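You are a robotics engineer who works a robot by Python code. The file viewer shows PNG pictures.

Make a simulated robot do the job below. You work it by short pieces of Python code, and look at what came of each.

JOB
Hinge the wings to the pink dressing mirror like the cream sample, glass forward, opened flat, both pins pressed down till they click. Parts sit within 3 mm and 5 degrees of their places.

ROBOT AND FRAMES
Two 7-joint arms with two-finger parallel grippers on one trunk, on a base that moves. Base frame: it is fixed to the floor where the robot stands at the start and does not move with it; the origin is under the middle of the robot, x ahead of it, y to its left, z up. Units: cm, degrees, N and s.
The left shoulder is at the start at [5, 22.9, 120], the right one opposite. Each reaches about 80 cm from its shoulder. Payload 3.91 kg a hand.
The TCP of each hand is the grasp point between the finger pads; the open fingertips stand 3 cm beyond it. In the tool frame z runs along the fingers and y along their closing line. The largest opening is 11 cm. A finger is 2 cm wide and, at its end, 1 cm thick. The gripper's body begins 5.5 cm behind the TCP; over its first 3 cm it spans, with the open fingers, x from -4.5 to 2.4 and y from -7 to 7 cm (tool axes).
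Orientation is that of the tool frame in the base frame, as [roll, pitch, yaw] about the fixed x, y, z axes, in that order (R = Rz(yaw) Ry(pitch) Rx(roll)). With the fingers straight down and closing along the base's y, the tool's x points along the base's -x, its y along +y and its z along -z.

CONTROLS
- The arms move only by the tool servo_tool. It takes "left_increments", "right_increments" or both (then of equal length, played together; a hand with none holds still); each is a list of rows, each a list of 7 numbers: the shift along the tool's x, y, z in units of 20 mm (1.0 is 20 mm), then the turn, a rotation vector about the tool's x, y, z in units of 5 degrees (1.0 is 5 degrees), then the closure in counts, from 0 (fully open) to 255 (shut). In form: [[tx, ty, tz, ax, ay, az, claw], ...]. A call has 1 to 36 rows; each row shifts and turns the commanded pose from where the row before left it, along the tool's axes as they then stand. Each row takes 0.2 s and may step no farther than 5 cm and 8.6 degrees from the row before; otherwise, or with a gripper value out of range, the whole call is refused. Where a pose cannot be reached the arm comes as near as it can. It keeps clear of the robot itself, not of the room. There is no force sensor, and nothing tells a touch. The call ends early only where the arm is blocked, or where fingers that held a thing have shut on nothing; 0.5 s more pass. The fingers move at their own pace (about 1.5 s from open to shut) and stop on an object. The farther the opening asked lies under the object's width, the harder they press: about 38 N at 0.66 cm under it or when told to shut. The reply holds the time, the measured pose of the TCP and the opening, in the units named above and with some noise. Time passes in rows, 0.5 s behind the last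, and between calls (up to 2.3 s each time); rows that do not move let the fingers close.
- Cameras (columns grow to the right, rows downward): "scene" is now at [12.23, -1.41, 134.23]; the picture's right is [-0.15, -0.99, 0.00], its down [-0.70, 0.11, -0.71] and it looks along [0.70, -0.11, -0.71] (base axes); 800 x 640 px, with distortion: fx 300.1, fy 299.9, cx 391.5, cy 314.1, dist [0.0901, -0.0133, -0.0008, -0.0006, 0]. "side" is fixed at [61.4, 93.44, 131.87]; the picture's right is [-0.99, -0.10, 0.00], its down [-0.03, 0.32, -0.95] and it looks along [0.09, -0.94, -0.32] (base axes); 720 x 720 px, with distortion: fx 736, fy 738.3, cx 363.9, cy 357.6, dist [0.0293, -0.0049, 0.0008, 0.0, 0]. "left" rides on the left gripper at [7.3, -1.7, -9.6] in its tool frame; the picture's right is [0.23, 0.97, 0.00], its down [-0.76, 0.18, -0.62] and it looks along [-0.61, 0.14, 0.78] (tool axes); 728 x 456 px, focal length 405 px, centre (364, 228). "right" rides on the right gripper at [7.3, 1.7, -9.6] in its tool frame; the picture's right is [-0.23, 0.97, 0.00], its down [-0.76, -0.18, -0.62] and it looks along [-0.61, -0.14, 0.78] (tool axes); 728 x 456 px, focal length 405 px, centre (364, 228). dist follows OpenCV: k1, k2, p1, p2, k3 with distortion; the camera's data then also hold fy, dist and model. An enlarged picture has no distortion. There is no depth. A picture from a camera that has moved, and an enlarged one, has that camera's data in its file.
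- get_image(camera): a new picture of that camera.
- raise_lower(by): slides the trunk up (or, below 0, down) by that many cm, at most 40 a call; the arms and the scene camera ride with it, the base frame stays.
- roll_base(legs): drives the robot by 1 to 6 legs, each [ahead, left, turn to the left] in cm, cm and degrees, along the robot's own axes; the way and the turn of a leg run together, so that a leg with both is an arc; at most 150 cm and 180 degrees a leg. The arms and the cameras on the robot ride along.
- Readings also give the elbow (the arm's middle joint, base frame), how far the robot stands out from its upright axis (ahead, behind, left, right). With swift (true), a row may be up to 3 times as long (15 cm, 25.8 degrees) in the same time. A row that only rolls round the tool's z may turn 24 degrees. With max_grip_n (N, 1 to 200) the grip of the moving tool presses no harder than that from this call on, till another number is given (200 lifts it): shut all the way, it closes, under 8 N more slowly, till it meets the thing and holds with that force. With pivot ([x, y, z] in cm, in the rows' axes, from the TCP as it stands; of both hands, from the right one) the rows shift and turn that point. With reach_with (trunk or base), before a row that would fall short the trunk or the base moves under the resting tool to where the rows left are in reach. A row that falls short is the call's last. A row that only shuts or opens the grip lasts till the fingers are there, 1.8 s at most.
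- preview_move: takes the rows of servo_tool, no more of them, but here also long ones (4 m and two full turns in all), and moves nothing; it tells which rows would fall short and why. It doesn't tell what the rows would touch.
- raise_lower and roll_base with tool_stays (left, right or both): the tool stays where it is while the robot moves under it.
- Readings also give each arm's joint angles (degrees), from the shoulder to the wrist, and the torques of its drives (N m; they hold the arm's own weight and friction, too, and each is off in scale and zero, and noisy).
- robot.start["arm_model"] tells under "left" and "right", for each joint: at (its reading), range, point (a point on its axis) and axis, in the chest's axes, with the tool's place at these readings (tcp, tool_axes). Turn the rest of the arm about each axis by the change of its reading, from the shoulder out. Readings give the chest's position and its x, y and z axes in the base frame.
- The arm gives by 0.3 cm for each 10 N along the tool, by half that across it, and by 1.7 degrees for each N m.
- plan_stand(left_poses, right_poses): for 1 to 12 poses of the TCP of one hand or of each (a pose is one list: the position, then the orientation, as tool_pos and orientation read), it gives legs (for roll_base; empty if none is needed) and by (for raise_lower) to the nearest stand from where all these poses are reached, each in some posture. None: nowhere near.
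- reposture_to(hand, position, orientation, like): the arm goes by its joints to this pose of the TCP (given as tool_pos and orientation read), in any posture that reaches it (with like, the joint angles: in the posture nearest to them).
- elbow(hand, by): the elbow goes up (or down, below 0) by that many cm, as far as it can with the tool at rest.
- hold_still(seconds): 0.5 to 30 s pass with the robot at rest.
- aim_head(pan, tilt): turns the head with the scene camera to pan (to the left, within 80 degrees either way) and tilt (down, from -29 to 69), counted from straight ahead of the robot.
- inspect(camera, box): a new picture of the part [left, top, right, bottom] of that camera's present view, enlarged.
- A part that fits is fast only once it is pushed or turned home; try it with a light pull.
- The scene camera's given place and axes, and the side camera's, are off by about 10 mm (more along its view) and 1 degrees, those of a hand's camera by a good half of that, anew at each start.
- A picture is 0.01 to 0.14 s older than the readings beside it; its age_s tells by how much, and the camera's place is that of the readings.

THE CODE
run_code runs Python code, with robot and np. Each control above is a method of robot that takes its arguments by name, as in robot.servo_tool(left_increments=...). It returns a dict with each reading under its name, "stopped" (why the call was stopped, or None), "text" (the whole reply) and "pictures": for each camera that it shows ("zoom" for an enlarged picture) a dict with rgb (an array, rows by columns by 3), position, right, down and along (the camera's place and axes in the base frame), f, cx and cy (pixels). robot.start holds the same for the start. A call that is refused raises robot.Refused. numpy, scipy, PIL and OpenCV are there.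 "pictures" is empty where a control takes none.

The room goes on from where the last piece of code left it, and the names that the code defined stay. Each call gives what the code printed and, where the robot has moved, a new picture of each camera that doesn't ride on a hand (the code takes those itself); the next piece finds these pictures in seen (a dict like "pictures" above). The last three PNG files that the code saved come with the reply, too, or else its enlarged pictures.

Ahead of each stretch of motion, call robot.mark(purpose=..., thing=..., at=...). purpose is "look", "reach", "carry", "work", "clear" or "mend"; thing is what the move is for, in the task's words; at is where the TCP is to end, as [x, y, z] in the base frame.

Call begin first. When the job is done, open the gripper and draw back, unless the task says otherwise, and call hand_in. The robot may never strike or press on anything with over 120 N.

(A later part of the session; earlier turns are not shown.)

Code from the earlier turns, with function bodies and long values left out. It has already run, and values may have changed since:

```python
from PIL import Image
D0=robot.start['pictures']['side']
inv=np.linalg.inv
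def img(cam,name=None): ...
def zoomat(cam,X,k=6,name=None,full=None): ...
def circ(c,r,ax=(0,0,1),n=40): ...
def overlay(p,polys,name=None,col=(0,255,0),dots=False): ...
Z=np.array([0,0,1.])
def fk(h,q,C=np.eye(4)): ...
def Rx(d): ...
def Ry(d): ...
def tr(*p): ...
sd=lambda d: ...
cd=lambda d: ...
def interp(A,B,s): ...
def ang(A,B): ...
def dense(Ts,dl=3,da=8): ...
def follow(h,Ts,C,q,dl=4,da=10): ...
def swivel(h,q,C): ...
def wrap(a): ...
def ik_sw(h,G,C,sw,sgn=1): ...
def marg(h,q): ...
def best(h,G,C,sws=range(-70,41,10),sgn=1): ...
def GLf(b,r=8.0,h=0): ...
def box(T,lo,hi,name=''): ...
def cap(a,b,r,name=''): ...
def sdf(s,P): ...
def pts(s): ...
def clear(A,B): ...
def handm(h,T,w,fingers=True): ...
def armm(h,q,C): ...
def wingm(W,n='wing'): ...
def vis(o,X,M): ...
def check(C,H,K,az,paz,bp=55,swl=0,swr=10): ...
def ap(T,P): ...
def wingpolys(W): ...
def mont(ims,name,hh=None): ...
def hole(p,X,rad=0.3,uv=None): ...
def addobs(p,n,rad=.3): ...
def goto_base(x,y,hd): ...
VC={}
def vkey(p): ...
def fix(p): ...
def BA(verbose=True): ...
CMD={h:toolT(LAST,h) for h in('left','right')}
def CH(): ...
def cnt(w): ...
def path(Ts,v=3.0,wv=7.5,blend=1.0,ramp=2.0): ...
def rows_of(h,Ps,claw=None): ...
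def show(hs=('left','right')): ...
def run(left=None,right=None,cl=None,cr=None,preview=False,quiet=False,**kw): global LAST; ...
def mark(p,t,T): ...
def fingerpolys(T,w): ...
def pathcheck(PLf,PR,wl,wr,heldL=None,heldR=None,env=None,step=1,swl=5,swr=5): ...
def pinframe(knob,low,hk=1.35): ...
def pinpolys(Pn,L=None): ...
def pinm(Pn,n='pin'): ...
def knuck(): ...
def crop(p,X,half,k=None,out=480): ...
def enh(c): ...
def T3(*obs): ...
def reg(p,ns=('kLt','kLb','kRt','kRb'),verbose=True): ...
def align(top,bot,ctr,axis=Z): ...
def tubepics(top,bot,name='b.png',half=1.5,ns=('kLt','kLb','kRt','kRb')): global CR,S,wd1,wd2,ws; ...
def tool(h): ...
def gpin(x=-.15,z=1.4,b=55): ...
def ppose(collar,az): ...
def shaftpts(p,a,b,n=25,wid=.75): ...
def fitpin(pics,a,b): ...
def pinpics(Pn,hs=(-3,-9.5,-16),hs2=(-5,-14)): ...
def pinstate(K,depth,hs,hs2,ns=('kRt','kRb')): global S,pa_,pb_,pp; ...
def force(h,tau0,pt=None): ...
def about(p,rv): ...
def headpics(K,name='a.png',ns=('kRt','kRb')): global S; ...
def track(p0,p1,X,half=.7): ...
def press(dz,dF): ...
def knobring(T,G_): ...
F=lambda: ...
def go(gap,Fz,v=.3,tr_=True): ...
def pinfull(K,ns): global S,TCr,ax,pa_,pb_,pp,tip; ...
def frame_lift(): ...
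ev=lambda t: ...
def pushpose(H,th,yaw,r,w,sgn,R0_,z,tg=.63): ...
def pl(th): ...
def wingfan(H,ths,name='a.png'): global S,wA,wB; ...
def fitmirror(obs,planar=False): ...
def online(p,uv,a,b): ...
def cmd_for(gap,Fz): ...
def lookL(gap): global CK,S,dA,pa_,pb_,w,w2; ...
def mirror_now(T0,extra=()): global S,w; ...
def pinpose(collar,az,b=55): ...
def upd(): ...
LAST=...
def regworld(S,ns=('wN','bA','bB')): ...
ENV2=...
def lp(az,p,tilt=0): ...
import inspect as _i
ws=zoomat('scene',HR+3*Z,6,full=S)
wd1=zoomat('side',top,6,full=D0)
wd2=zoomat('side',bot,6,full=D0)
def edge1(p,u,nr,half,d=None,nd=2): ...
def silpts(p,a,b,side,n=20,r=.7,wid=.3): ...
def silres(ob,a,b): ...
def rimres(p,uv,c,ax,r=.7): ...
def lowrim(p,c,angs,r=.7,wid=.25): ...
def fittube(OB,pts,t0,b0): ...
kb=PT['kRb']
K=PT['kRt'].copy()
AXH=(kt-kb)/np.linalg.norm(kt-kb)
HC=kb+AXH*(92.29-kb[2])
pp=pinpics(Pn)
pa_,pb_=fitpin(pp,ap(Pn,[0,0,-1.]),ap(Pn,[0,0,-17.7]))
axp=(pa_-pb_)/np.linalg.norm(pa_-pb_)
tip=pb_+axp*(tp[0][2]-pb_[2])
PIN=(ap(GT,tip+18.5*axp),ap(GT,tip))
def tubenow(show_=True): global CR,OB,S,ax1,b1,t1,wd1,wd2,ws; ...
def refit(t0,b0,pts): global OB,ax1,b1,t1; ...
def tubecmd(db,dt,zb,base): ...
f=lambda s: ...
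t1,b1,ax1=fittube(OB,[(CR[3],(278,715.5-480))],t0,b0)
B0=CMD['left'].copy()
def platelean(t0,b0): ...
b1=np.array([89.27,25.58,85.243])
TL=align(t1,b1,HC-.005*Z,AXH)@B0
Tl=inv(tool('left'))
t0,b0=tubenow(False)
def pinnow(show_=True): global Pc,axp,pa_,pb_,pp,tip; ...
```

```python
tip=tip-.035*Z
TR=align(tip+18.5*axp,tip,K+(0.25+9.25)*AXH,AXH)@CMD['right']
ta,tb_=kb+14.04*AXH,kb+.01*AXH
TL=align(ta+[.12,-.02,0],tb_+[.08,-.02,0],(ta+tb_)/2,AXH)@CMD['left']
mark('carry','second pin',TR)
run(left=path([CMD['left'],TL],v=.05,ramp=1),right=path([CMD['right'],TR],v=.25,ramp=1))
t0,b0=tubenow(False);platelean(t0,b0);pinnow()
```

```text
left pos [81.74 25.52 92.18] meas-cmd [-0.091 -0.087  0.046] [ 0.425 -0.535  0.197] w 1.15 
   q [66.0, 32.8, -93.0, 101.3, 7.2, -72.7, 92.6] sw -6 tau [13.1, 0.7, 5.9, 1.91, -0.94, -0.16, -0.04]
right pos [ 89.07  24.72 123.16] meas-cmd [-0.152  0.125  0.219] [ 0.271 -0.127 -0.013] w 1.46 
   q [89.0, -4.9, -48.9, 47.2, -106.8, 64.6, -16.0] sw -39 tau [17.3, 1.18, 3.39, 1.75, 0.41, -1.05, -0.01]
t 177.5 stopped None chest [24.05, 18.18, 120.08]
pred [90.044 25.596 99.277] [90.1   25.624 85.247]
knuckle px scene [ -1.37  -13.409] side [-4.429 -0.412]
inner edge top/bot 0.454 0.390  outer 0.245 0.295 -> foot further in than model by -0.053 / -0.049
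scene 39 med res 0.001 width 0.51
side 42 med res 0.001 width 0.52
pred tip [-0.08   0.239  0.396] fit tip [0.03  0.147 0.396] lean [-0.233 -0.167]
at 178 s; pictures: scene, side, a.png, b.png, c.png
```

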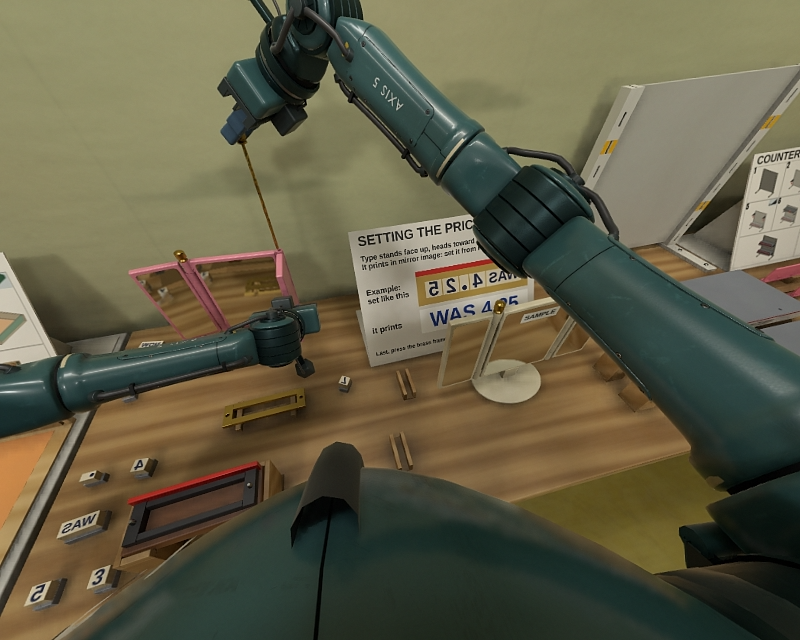

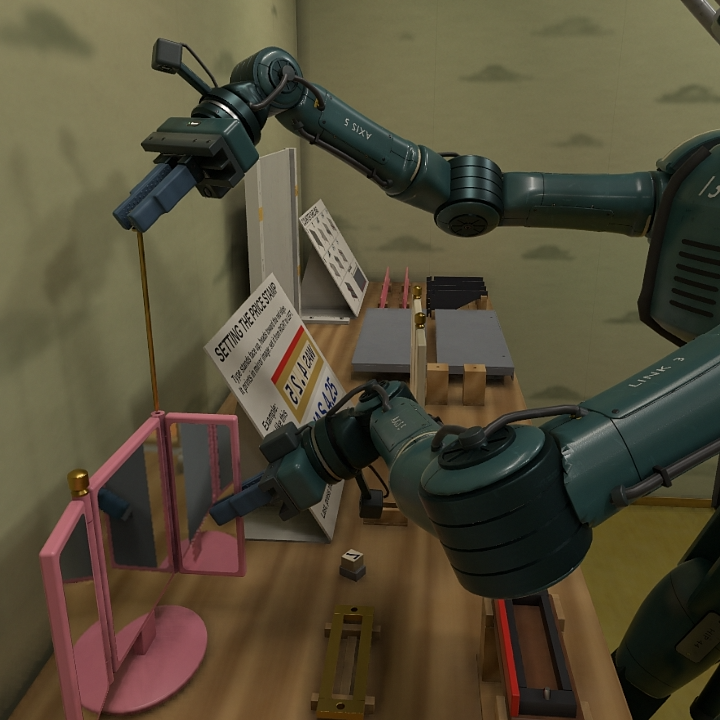

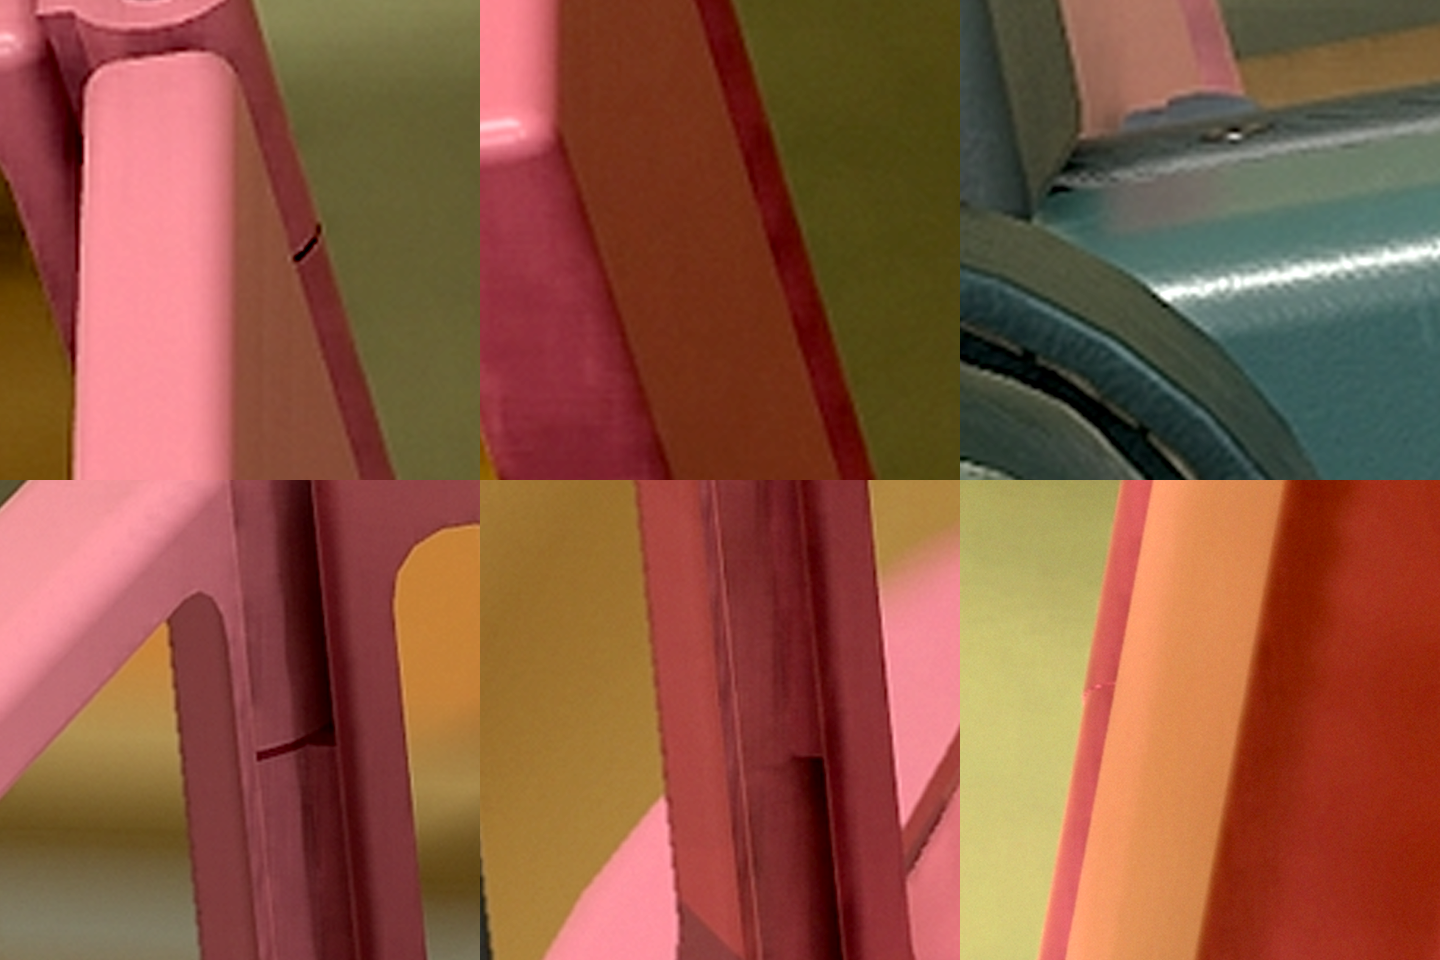

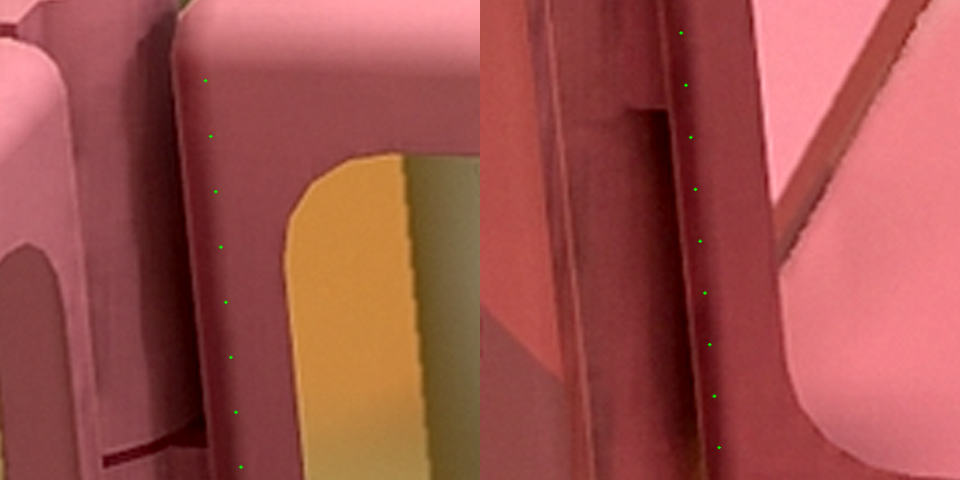

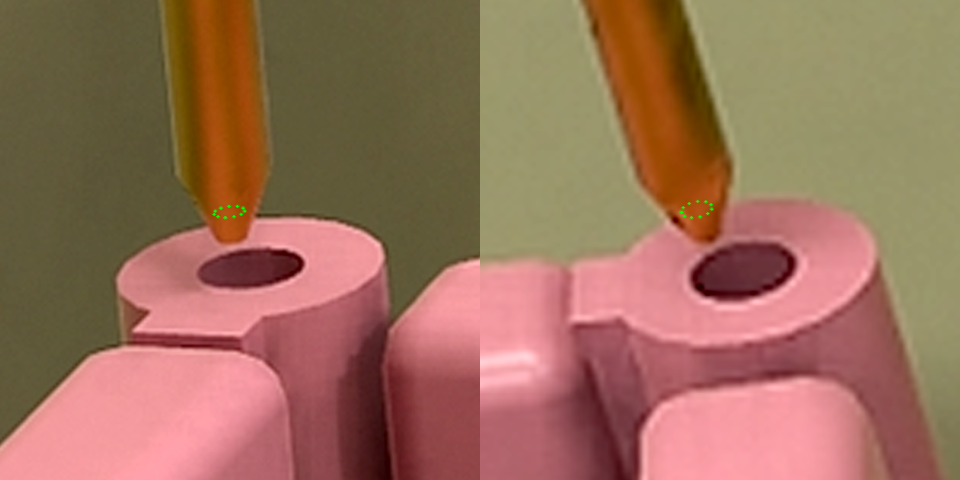

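```python
print(T3((Pc[0],(250.5,268)),(Pc[1],(743-480,270.5)))[0]-K,T3((Pc[0],(232,240)),(Pc[1],(705-480,236)))[0]-K)
TAUR=[np.array(LAST['right_joint torques'])];TAUL=np.array(LAST['left_joint torques'])
A=tr([-.02,-.11,-.06])@CMD['right'];B=tr(-1.0*AXH)@A
mark('work','second pin',B)
run(right=path([CMD['right'],A],v=.07,ramp=1)+path([A,B],v=.2,ramp=1))
S=img('scene');VC.setdefault(vkey(S),VC[vkey(ws)])
Tr=tool('right');a=ap(Tr,PIN[0]);pp=pinpics(tr(K+18.9*Z));pa_,pb_=fitpin(pp,a-1.2*Z,K+1.*Z);print(pa_-K,pb_-K)
Pc=[crop(p,K,1.3) for p in(pp[2],pp[4])];mont([overlay(enh(c),[circ(K,.7)],dots=True) for c in Pc],'c.png')
```

```text
[0.001 0.003 0.003] [0.029 0.145 0.227]
right pos [ 89.14  24.56 122.08] meas-cmd [-0.064  0.075  0.199] [ 0.272 -0.127  0.087] w 1.46 
   q [87.8, -4.4, -49.4, 48.2, -107.1, 64.1, -15.9] sw -39 tau [17.79, 0.22, 3.3, 2.03, 0.35, -1.08, 0.05]
t 180.3 stopped None chest [24.05, 18.19, 120.08]
scene 40 med res 0.001 width 0.51
side 42 med res 0.001 width 0.52
[-0.015  0.045 16.561] [0.023 0.045 1.   ]
at 180 s; pictures: scene, side, c.png
```

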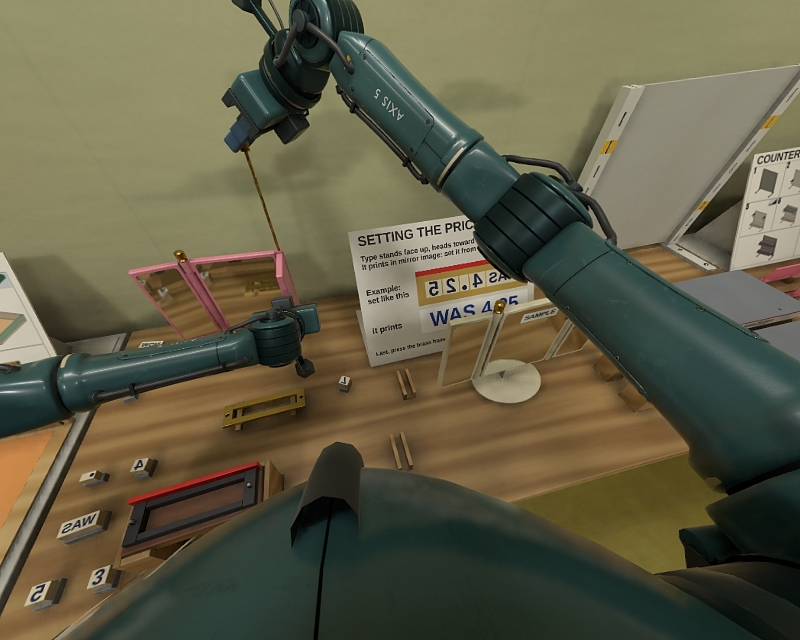

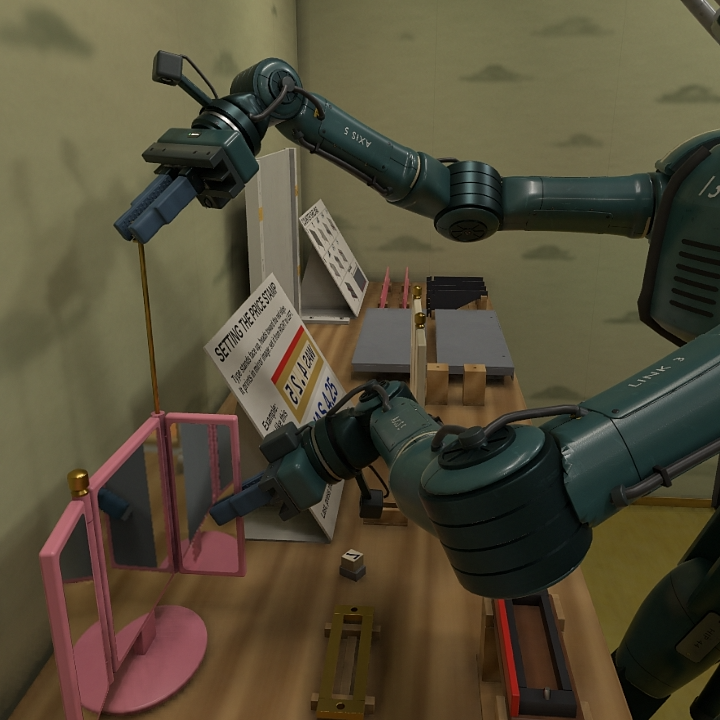

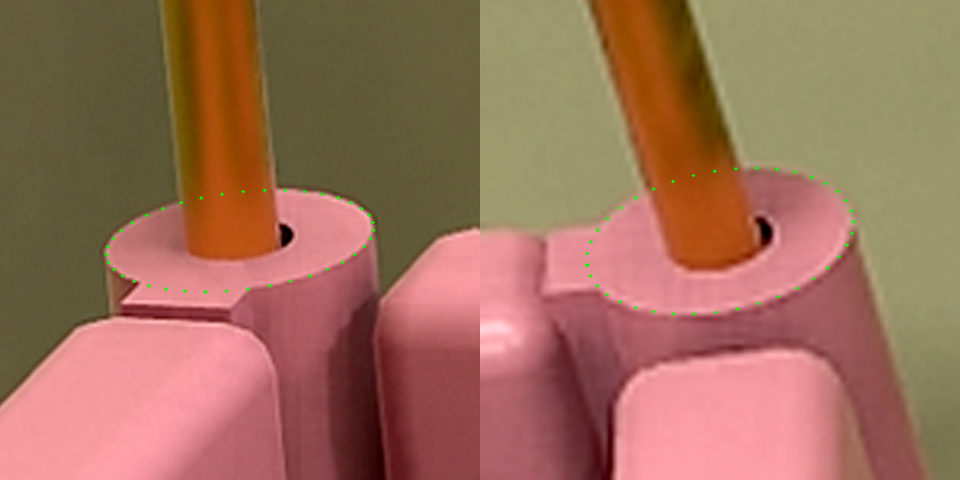

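```python
TAUR.append(np.array(LAST['right_joint torques']))
GAP0=17.67;G0=tr([-.02,-.04,0])@CMD['right']
A=tr(-2.6*AXH)@G0;B=tr(-(GAP0-10.3)*AXH)@G0
P1=[interp(CMD['right'],A,s) for s in np.linspace(0,1,9)[1:]]+[interp(A,B,s) for s in (.1,.25,.45,.65,.82,.94,1)]
mark('work','second pin',B)
run(right=P1)
def pinchk(gap):
    global S,pp,pa_,pb_,Pc
    S=img('scene');VC.setdefault(vkey(S),VC[vkey(ws)])
    pp=[zoomat('side',K+min(gap/2,5)*Z,6,full=D0),zoomat('scene',K+gap/2*Z,6,full=S)]
    if gap>3:
        pa_,pb_=fitpin(pp,K+(gap-1.)*Z,K+.8*Z);print(pa_-K,pb_-K)
    Pc=[crop(p,X,h) for X,h in((K+gap*Z,2),(K,1.3)) for p in pp];ims=[overlay(enh(c),[circ(K,.7),circ(K+gap*AXH,.7)],dots=True) for c in Pc]
    Image.fromarray(np.vstack([np.hstack(ims[:2]),np.hstack(ims[2:])])).save('c.png')
pinchk(10.3)
```

```text
right pos [ 89.12  24.58 114.81] meas-cmd [-0.074  0.138  0.299] [ 0.355 -0.182  0.587] w 1.46 
   q [77.9, -2.4, -50.2, 54.2, -111.1, 59.8, -16.9] sw -41 tau [15.65, 0.32, 3.42, 2.11, 0.17, -0.69, -0.09]
t 183.5 stopped None chest [24.02, 18.24, 120.24]
scene 25 med res 0.001 width 0.51
side 25 med res 0.001 width 0.51
[-0.04   0.016  9.3  ] [-0.016  0.013  0.8  ]
at 184 s; pictures: scene, side, c.png
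```

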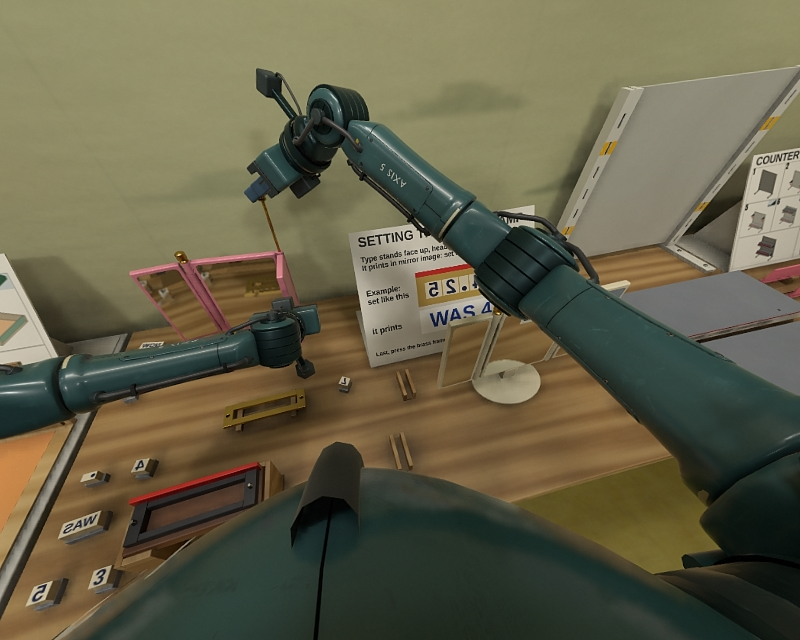

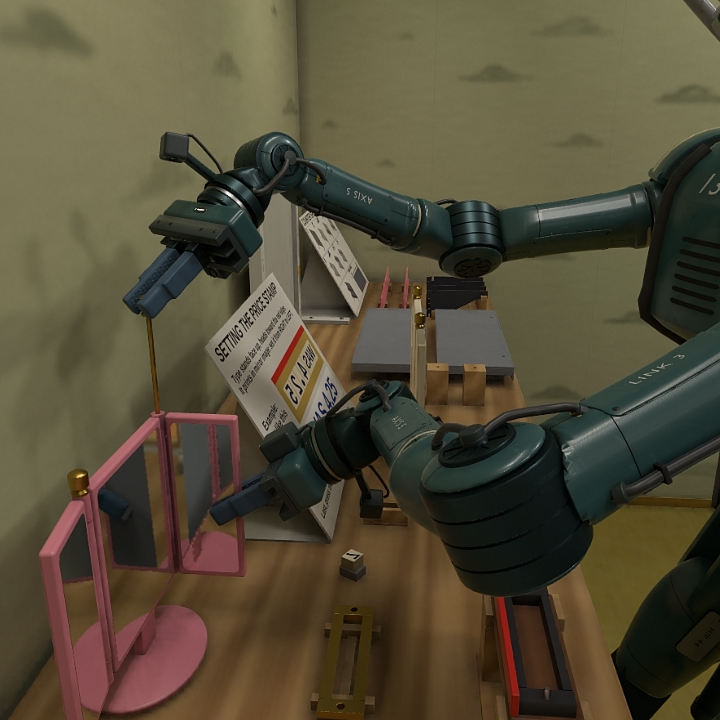

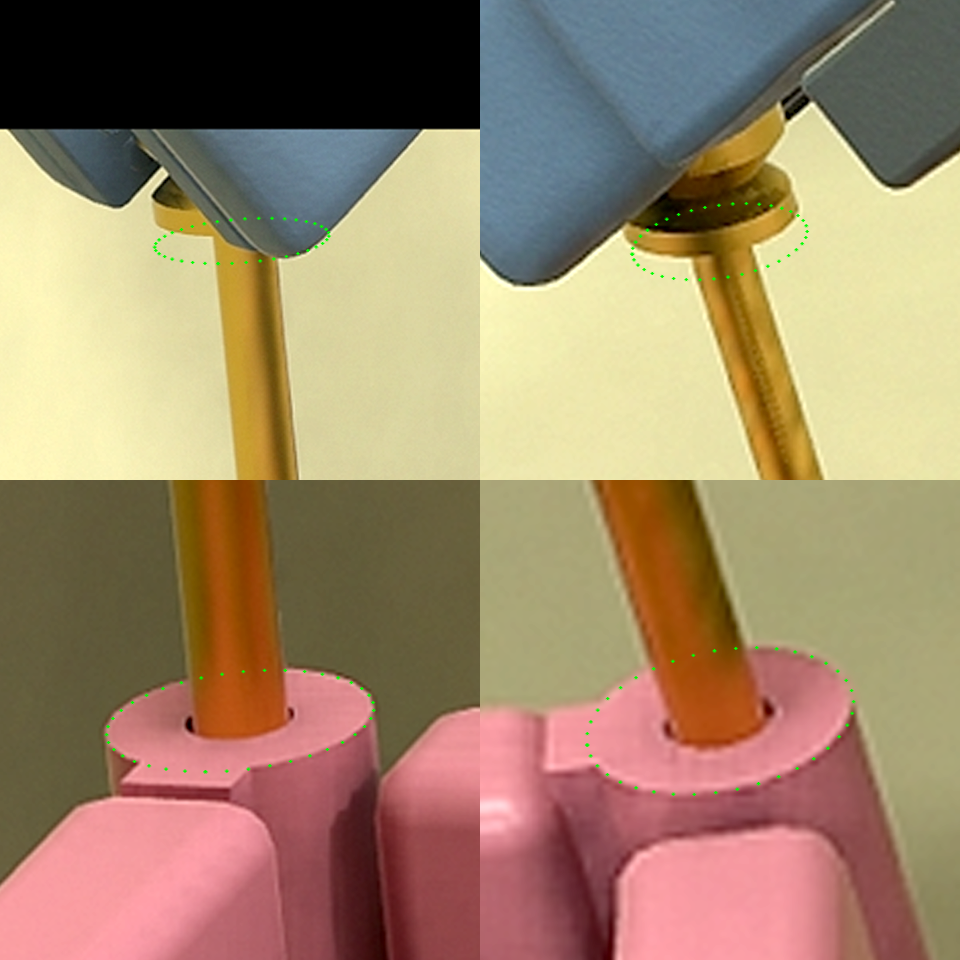

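```python
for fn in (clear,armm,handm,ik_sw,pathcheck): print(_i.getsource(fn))
print({k:(np.round(v.min(0),1),np.round(v.max(0),1)) for k,v in ENV2.items()} if isinstance(ENV2,dict) else type(ENV2))
print(LAST['text'])
```

```text
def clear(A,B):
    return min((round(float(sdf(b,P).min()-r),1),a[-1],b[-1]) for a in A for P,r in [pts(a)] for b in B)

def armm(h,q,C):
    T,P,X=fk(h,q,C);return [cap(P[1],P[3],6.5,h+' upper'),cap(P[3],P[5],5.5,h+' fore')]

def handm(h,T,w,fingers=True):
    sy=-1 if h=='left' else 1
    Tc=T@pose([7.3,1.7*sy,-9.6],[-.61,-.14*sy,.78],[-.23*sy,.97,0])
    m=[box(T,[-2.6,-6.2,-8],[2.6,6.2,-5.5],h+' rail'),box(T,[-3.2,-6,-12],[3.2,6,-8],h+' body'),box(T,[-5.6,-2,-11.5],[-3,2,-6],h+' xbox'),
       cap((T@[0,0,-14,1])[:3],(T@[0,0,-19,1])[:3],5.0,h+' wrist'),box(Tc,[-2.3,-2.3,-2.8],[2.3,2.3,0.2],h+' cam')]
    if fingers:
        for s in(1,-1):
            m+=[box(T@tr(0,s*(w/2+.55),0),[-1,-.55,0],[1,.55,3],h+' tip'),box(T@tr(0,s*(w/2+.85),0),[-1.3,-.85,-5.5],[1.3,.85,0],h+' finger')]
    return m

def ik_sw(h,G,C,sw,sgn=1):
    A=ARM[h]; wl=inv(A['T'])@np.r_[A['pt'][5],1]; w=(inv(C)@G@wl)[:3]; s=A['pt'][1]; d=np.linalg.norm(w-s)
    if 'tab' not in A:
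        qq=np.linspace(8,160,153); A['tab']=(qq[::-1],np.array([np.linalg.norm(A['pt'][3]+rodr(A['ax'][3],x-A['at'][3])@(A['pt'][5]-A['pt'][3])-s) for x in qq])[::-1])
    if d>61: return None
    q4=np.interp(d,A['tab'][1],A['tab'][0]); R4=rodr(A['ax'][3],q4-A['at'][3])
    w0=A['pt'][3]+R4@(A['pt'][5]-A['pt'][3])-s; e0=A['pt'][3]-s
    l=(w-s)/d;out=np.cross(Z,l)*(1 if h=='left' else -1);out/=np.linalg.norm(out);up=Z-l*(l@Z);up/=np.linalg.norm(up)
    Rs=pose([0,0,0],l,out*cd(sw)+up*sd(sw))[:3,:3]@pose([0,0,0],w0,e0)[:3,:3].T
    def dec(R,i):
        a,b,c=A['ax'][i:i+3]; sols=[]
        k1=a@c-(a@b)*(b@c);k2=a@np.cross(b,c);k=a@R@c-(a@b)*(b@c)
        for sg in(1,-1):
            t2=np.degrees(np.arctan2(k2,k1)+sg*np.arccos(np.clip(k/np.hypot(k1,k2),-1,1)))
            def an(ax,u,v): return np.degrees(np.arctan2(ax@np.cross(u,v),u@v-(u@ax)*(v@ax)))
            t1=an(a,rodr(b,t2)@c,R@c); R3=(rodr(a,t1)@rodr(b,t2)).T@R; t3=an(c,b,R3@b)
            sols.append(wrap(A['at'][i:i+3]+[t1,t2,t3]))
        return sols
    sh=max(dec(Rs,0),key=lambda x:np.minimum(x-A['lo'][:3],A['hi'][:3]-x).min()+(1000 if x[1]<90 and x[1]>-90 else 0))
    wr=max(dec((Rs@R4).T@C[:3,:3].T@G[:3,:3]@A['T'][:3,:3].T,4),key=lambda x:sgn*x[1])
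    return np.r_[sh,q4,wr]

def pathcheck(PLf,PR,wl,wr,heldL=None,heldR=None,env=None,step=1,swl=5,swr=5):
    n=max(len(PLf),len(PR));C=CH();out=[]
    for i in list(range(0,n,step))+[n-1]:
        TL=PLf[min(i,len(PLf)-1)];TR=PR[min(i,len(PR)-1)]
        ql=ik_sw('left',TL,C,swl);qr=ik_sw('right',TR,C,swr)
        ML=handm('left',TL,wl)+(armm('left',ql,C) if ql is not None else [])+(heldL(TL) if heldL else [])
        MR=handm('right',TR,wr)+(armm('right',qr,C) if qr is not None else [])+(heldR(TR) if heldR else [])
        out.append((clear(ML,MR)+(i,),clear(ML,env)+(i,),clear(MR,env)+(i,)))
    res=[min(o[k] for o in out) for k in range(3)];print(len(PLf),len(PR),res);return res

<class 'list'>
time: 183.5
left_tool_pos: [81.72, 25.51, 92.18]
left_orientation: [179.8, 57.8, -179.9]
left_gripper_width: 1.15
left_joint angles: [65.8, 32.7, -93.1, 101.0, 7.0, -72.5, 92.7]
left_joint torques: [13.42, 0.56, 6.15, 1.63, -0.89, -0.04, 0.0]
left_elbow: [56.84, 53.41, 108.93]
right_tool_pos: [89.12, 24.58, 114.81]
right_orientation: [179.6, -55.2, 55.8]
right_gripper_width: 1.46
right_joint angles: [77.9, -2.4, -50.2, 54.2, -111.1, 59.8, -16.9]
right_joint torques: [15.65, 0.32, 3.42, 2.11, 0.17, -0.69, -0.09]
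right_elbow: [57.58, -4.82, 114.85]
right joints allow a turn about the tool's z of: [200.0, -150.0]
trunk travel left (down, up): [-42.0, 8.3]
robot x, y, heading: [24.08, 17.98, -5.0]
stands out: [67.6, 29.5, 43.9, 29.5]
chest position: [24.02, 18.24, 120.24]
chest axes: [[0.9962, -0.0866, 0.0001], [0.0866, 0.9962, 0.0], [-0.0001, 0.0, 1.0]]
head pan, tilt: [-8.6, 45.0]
at 184 s; pictures: none, as the robot has not moved
```

```python
C=CH()
for g,sw in((10.3,-41),(5,-42.5),(-.5,-44),(-.5,-47)):
    T=tr(-(GAP0-g)*AXH)@G0;q=ik_sw('right',T,C,sw);_,P,_=fk('right',q,C)
    env=[e for e in ENV2 if 'mirror' not in e[-1] and 'frame' not in e[-1]]
    print(g,sw,q.round(0),P[3].round(1),clear(armm('right',q,C),env),clear(handm('right',T,1.46,False),env))
print([e[-1] for e in ENV2])
sz=zoomat('side',[63,-5,107],5,full=D0,name='a.png')
```

```text
10.3 -41 [  78.   -2.  -51.   55. -111.   60.  -16.] [ 57.6  -5.  114.9] (-0.6, 'right upper', 'chest') (7.5, 'right rail', 'wall')
5 -42.5 [  72.   -1.  -51.   56. -114.   56.  -18.] [ 56.9  -5.3 111.8] (-0.5, 'right upper', 'chest') (6.9, 'right xbox', 'sign')
-0.5 -44 [  66.   -2.  -52.   54. -115.   51.  -22.] [ 56.   -5.1 109. ] (-0.6, 'right upper', 'chest') (2.8, 'right body', 'sign')
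-0.5 -47 [  65.   -2.  -49.   54. -117.   53.  -23.] [ 55.8  -4.6 108.5] (-0.8, 'right upper', 'chest') (2.8, 'right body', 'sign')
['table', 'wall', 'sign', 'sample', 'samplepin', 'samplepin', 'stamp', 'shelf', 'brass', 'blocks', 'mirror', 'pin1', 'mbase', 'foot', 'foot2', 'chest']
at 184 s; pictures: a.png
```

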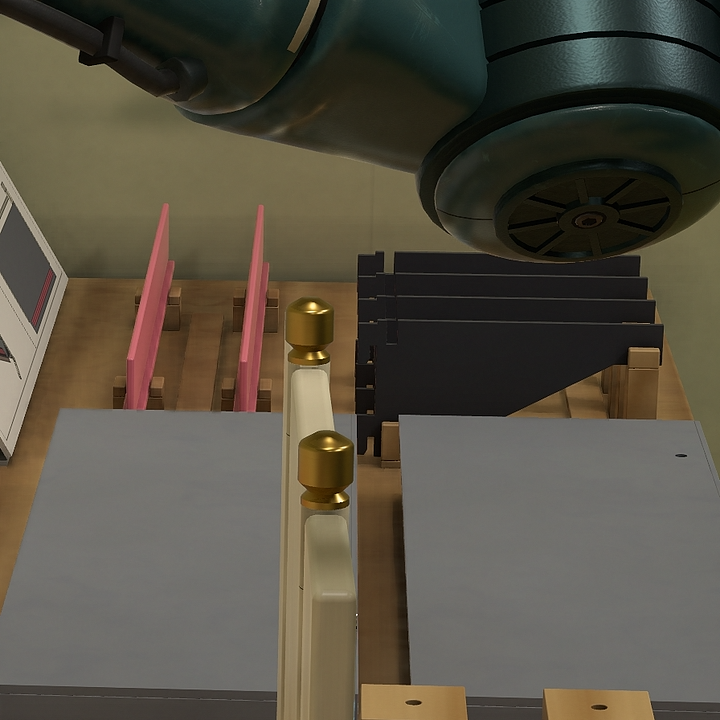

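```python
FW=ev(55);TAU0=np.array([17.4,.3,3.6,2.0,.3,-1.0,0.])
B=cmd_for(3.0,6)
mark('work','second pin',B)
run(right=path([CMD['right'],B],v=1.0));print(F(),force('left',TAUL)[0])
pinchk(3.01)
```

```text
right pos [ 89.17  24.64 107.36] meas-cmd [-0.062  0.126  0.576] [ 0.372 -0.404  0.442] w 1.46 
   q [70.5, -1.3, -53.0, 55.1, -112.6, 53.4, -19.7] sw -42 tau [12.63, 0.02, 1.44, 1.19, 0.23, 0.14, 0.07]
t 185.9 stopped None chest [24.0, 18.23, 120.23]
[ 1.495 -1.098  6.48 ] [ 0.14   0.163 -1.253]
scene 25 med res 0.002 width 0.52
side 25 med res 0.001 width 0.49
[-0.012  0.055  2.01 ] [-0.01   0.049  0.8  ]
at 186 s; pictures: scene, side, c.png
```

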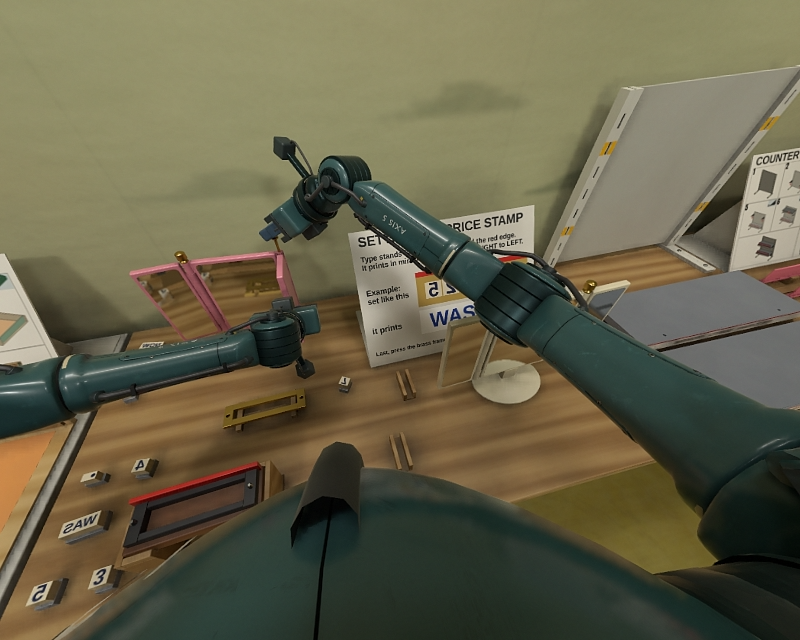

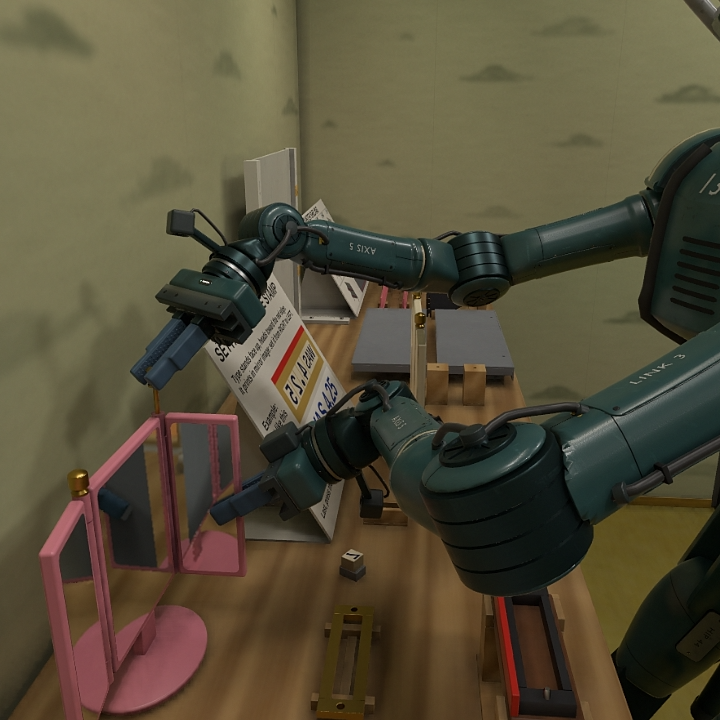

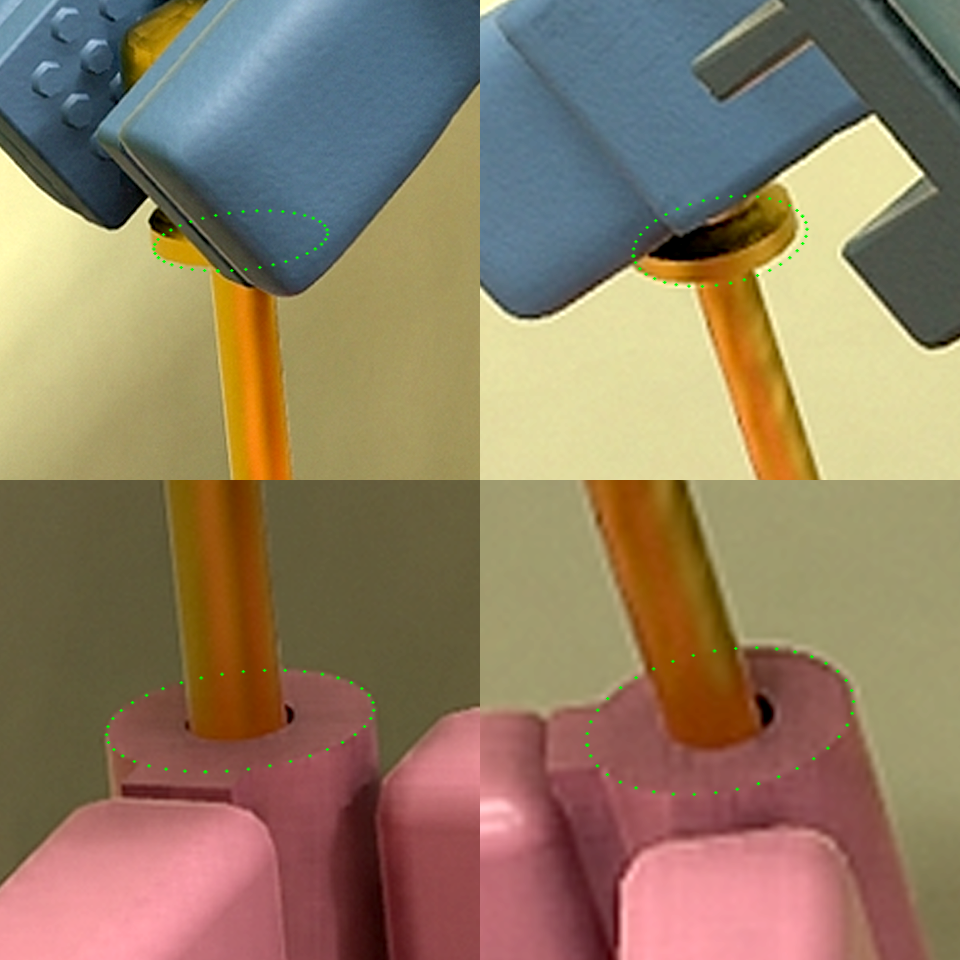

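```python
print('finger corner',T3((Pc[0],(288,296)),(Pc[1],(50,319)))[0]-K-3.04*Z)
G0=tr([0,-.06,0])@G0
B=cmd_for(0.0,9)
mark('work','second pin',B)
run(right=path([CMD['right'],cmd_for(0.0,6),B],v=.4,ramp=1.5));print(F(),force('left',TAUL)[0])
def seat():
    global S,pp,Pc
    S=img('scene');VC.setdefault(vkey(S),VC[vkey(ws)])
    pp=[zoomat('side',K,6,full=D0),zoomat('scene',K,6,full=S),zoomat('right',K,3)]
    Pc=[crop(p,K+.3*Z,1.6) for p in pp];ims=[np.asarray(enh(c)['rgb']) for c in Pc]+[overlay(enh(c),[circ(K,.7)],dots=True) for c in Pc]
    Image.fromarray(np.vstack([np.hstack(ims[:3]),np.hstack(ims[3:])])).save('c.png')
seat()
```

```text
finger corner [-0.986  1.462  0.056]
right pos [ 89.22  24.62 104.3 ] meas-cmd [-0.036  0.132  0.729] [ 0.503 -0.425  0.523] w 1.46 
   q [67.7, -1.3, -53.8, 54.2, -112.6, 50.6, -21.7] sw -42 tau [10.81, -0.64, 0.35, 0.34, 0.05, 0.6, -0.05]
t 188.0 stopped None chest [23.98, 18.22, 120.24]
[ 1.01  -2.333  9.928] [ 0.048  0.481 -1.06 ]
at 188 s; pictures: scene, side, c.png
```

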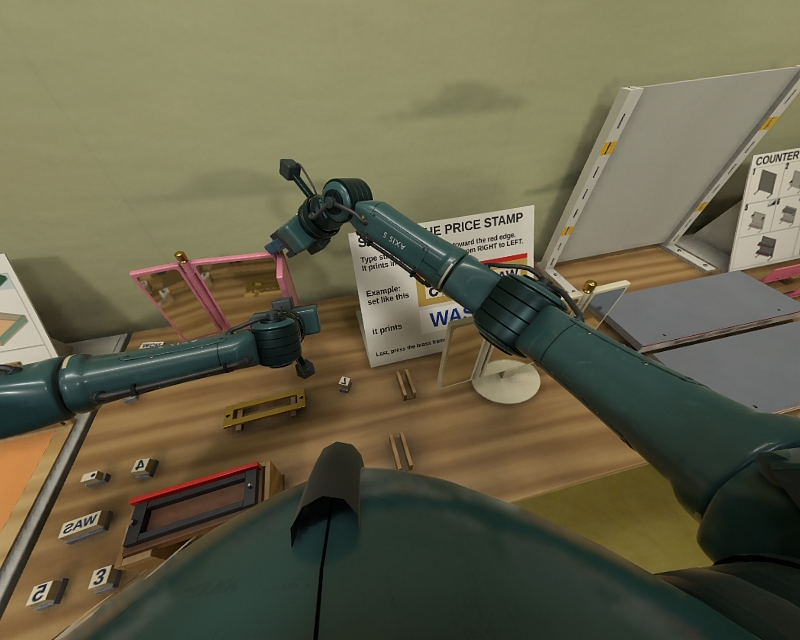

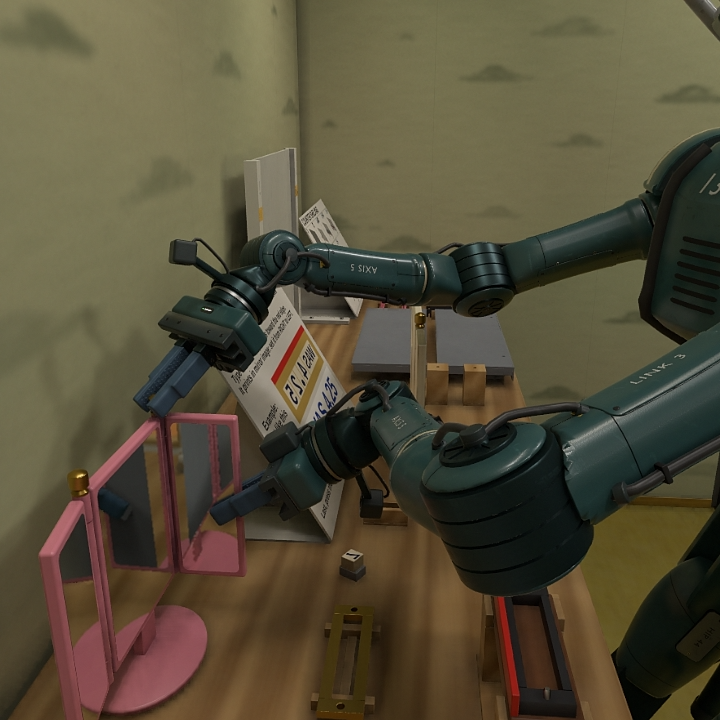

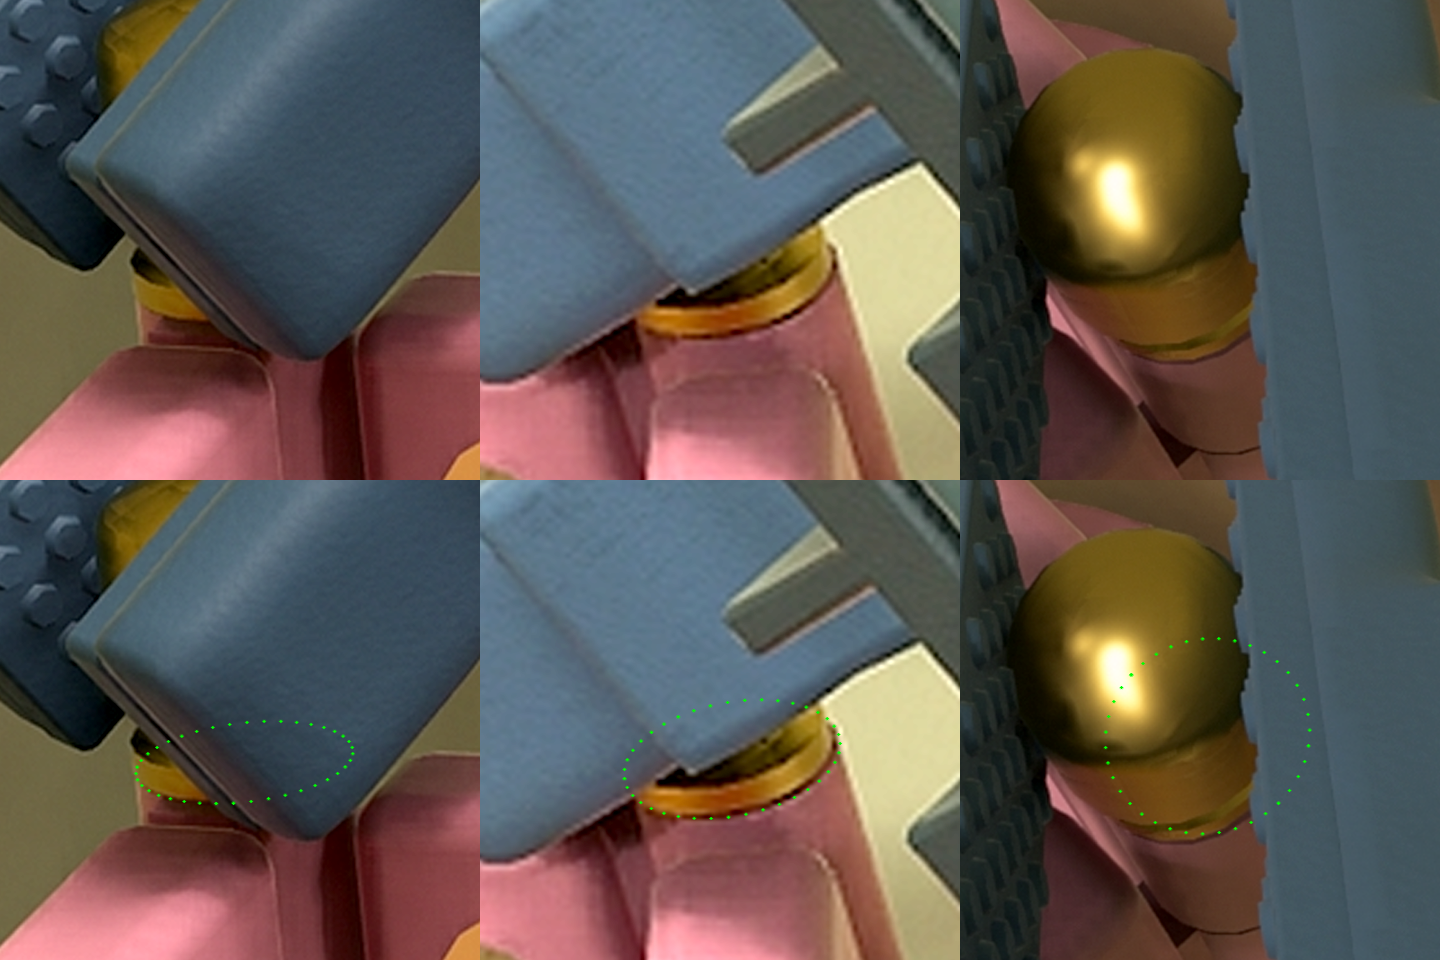

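```python
Pc10=Pc;pp10=pp
G0=tr([0,-.07,0])@G0
B=tr([0,-.04,0])@cmd_for(0.0,20)
mark('work','second pin',tr(-GAP0*Z)@G0)
run(right=path([CMD['right'],B],v=.25,ramp=1)+[B]);print(F(),force('left',TAUL)[0])
seat()
for nm,i in(('side',0),('scene',1)): print(nm,'collar',track(pp10[i],pp[i],K+(np.array([.4,.5,0]) if i==0 else np.array([-.6,-.2,0])),.35),'wing corner',track(pp10[i],pp[i],K+np.array([-1.6,0,-.6]),.5))
```

```text
right pos [ 89.22  24.61 104.28] meas-cmd [-0.107  0.13   1.492] [ 1.092 -0.698  0.187] w 1.46 
   q [67.7, -1.4, -53.8, 54.0, -112.6, 50.3, -21.5] sw -42 tau [5.05, 0.31, -2.55, -1.9, -0.62, 1.86, -0.07]
t 189.3 stopped None chest [23.9, 18.14, 120.28]
[-0.672 -3.33  19.416] [ 2.896  0.038 -2.397]
side collar (array([-0., -0.]), np.float32(0.9801901)) wing corner (array([0.014, 0.04 ]), np.float32(0.9690554))
scene collar (array([ 0.022, -0.049]), np.float32(0.92853063)) wing corner (array([-0., -0.]), np.float32(0.996431))
at 189 s; pictures: scene, side, c.png
```

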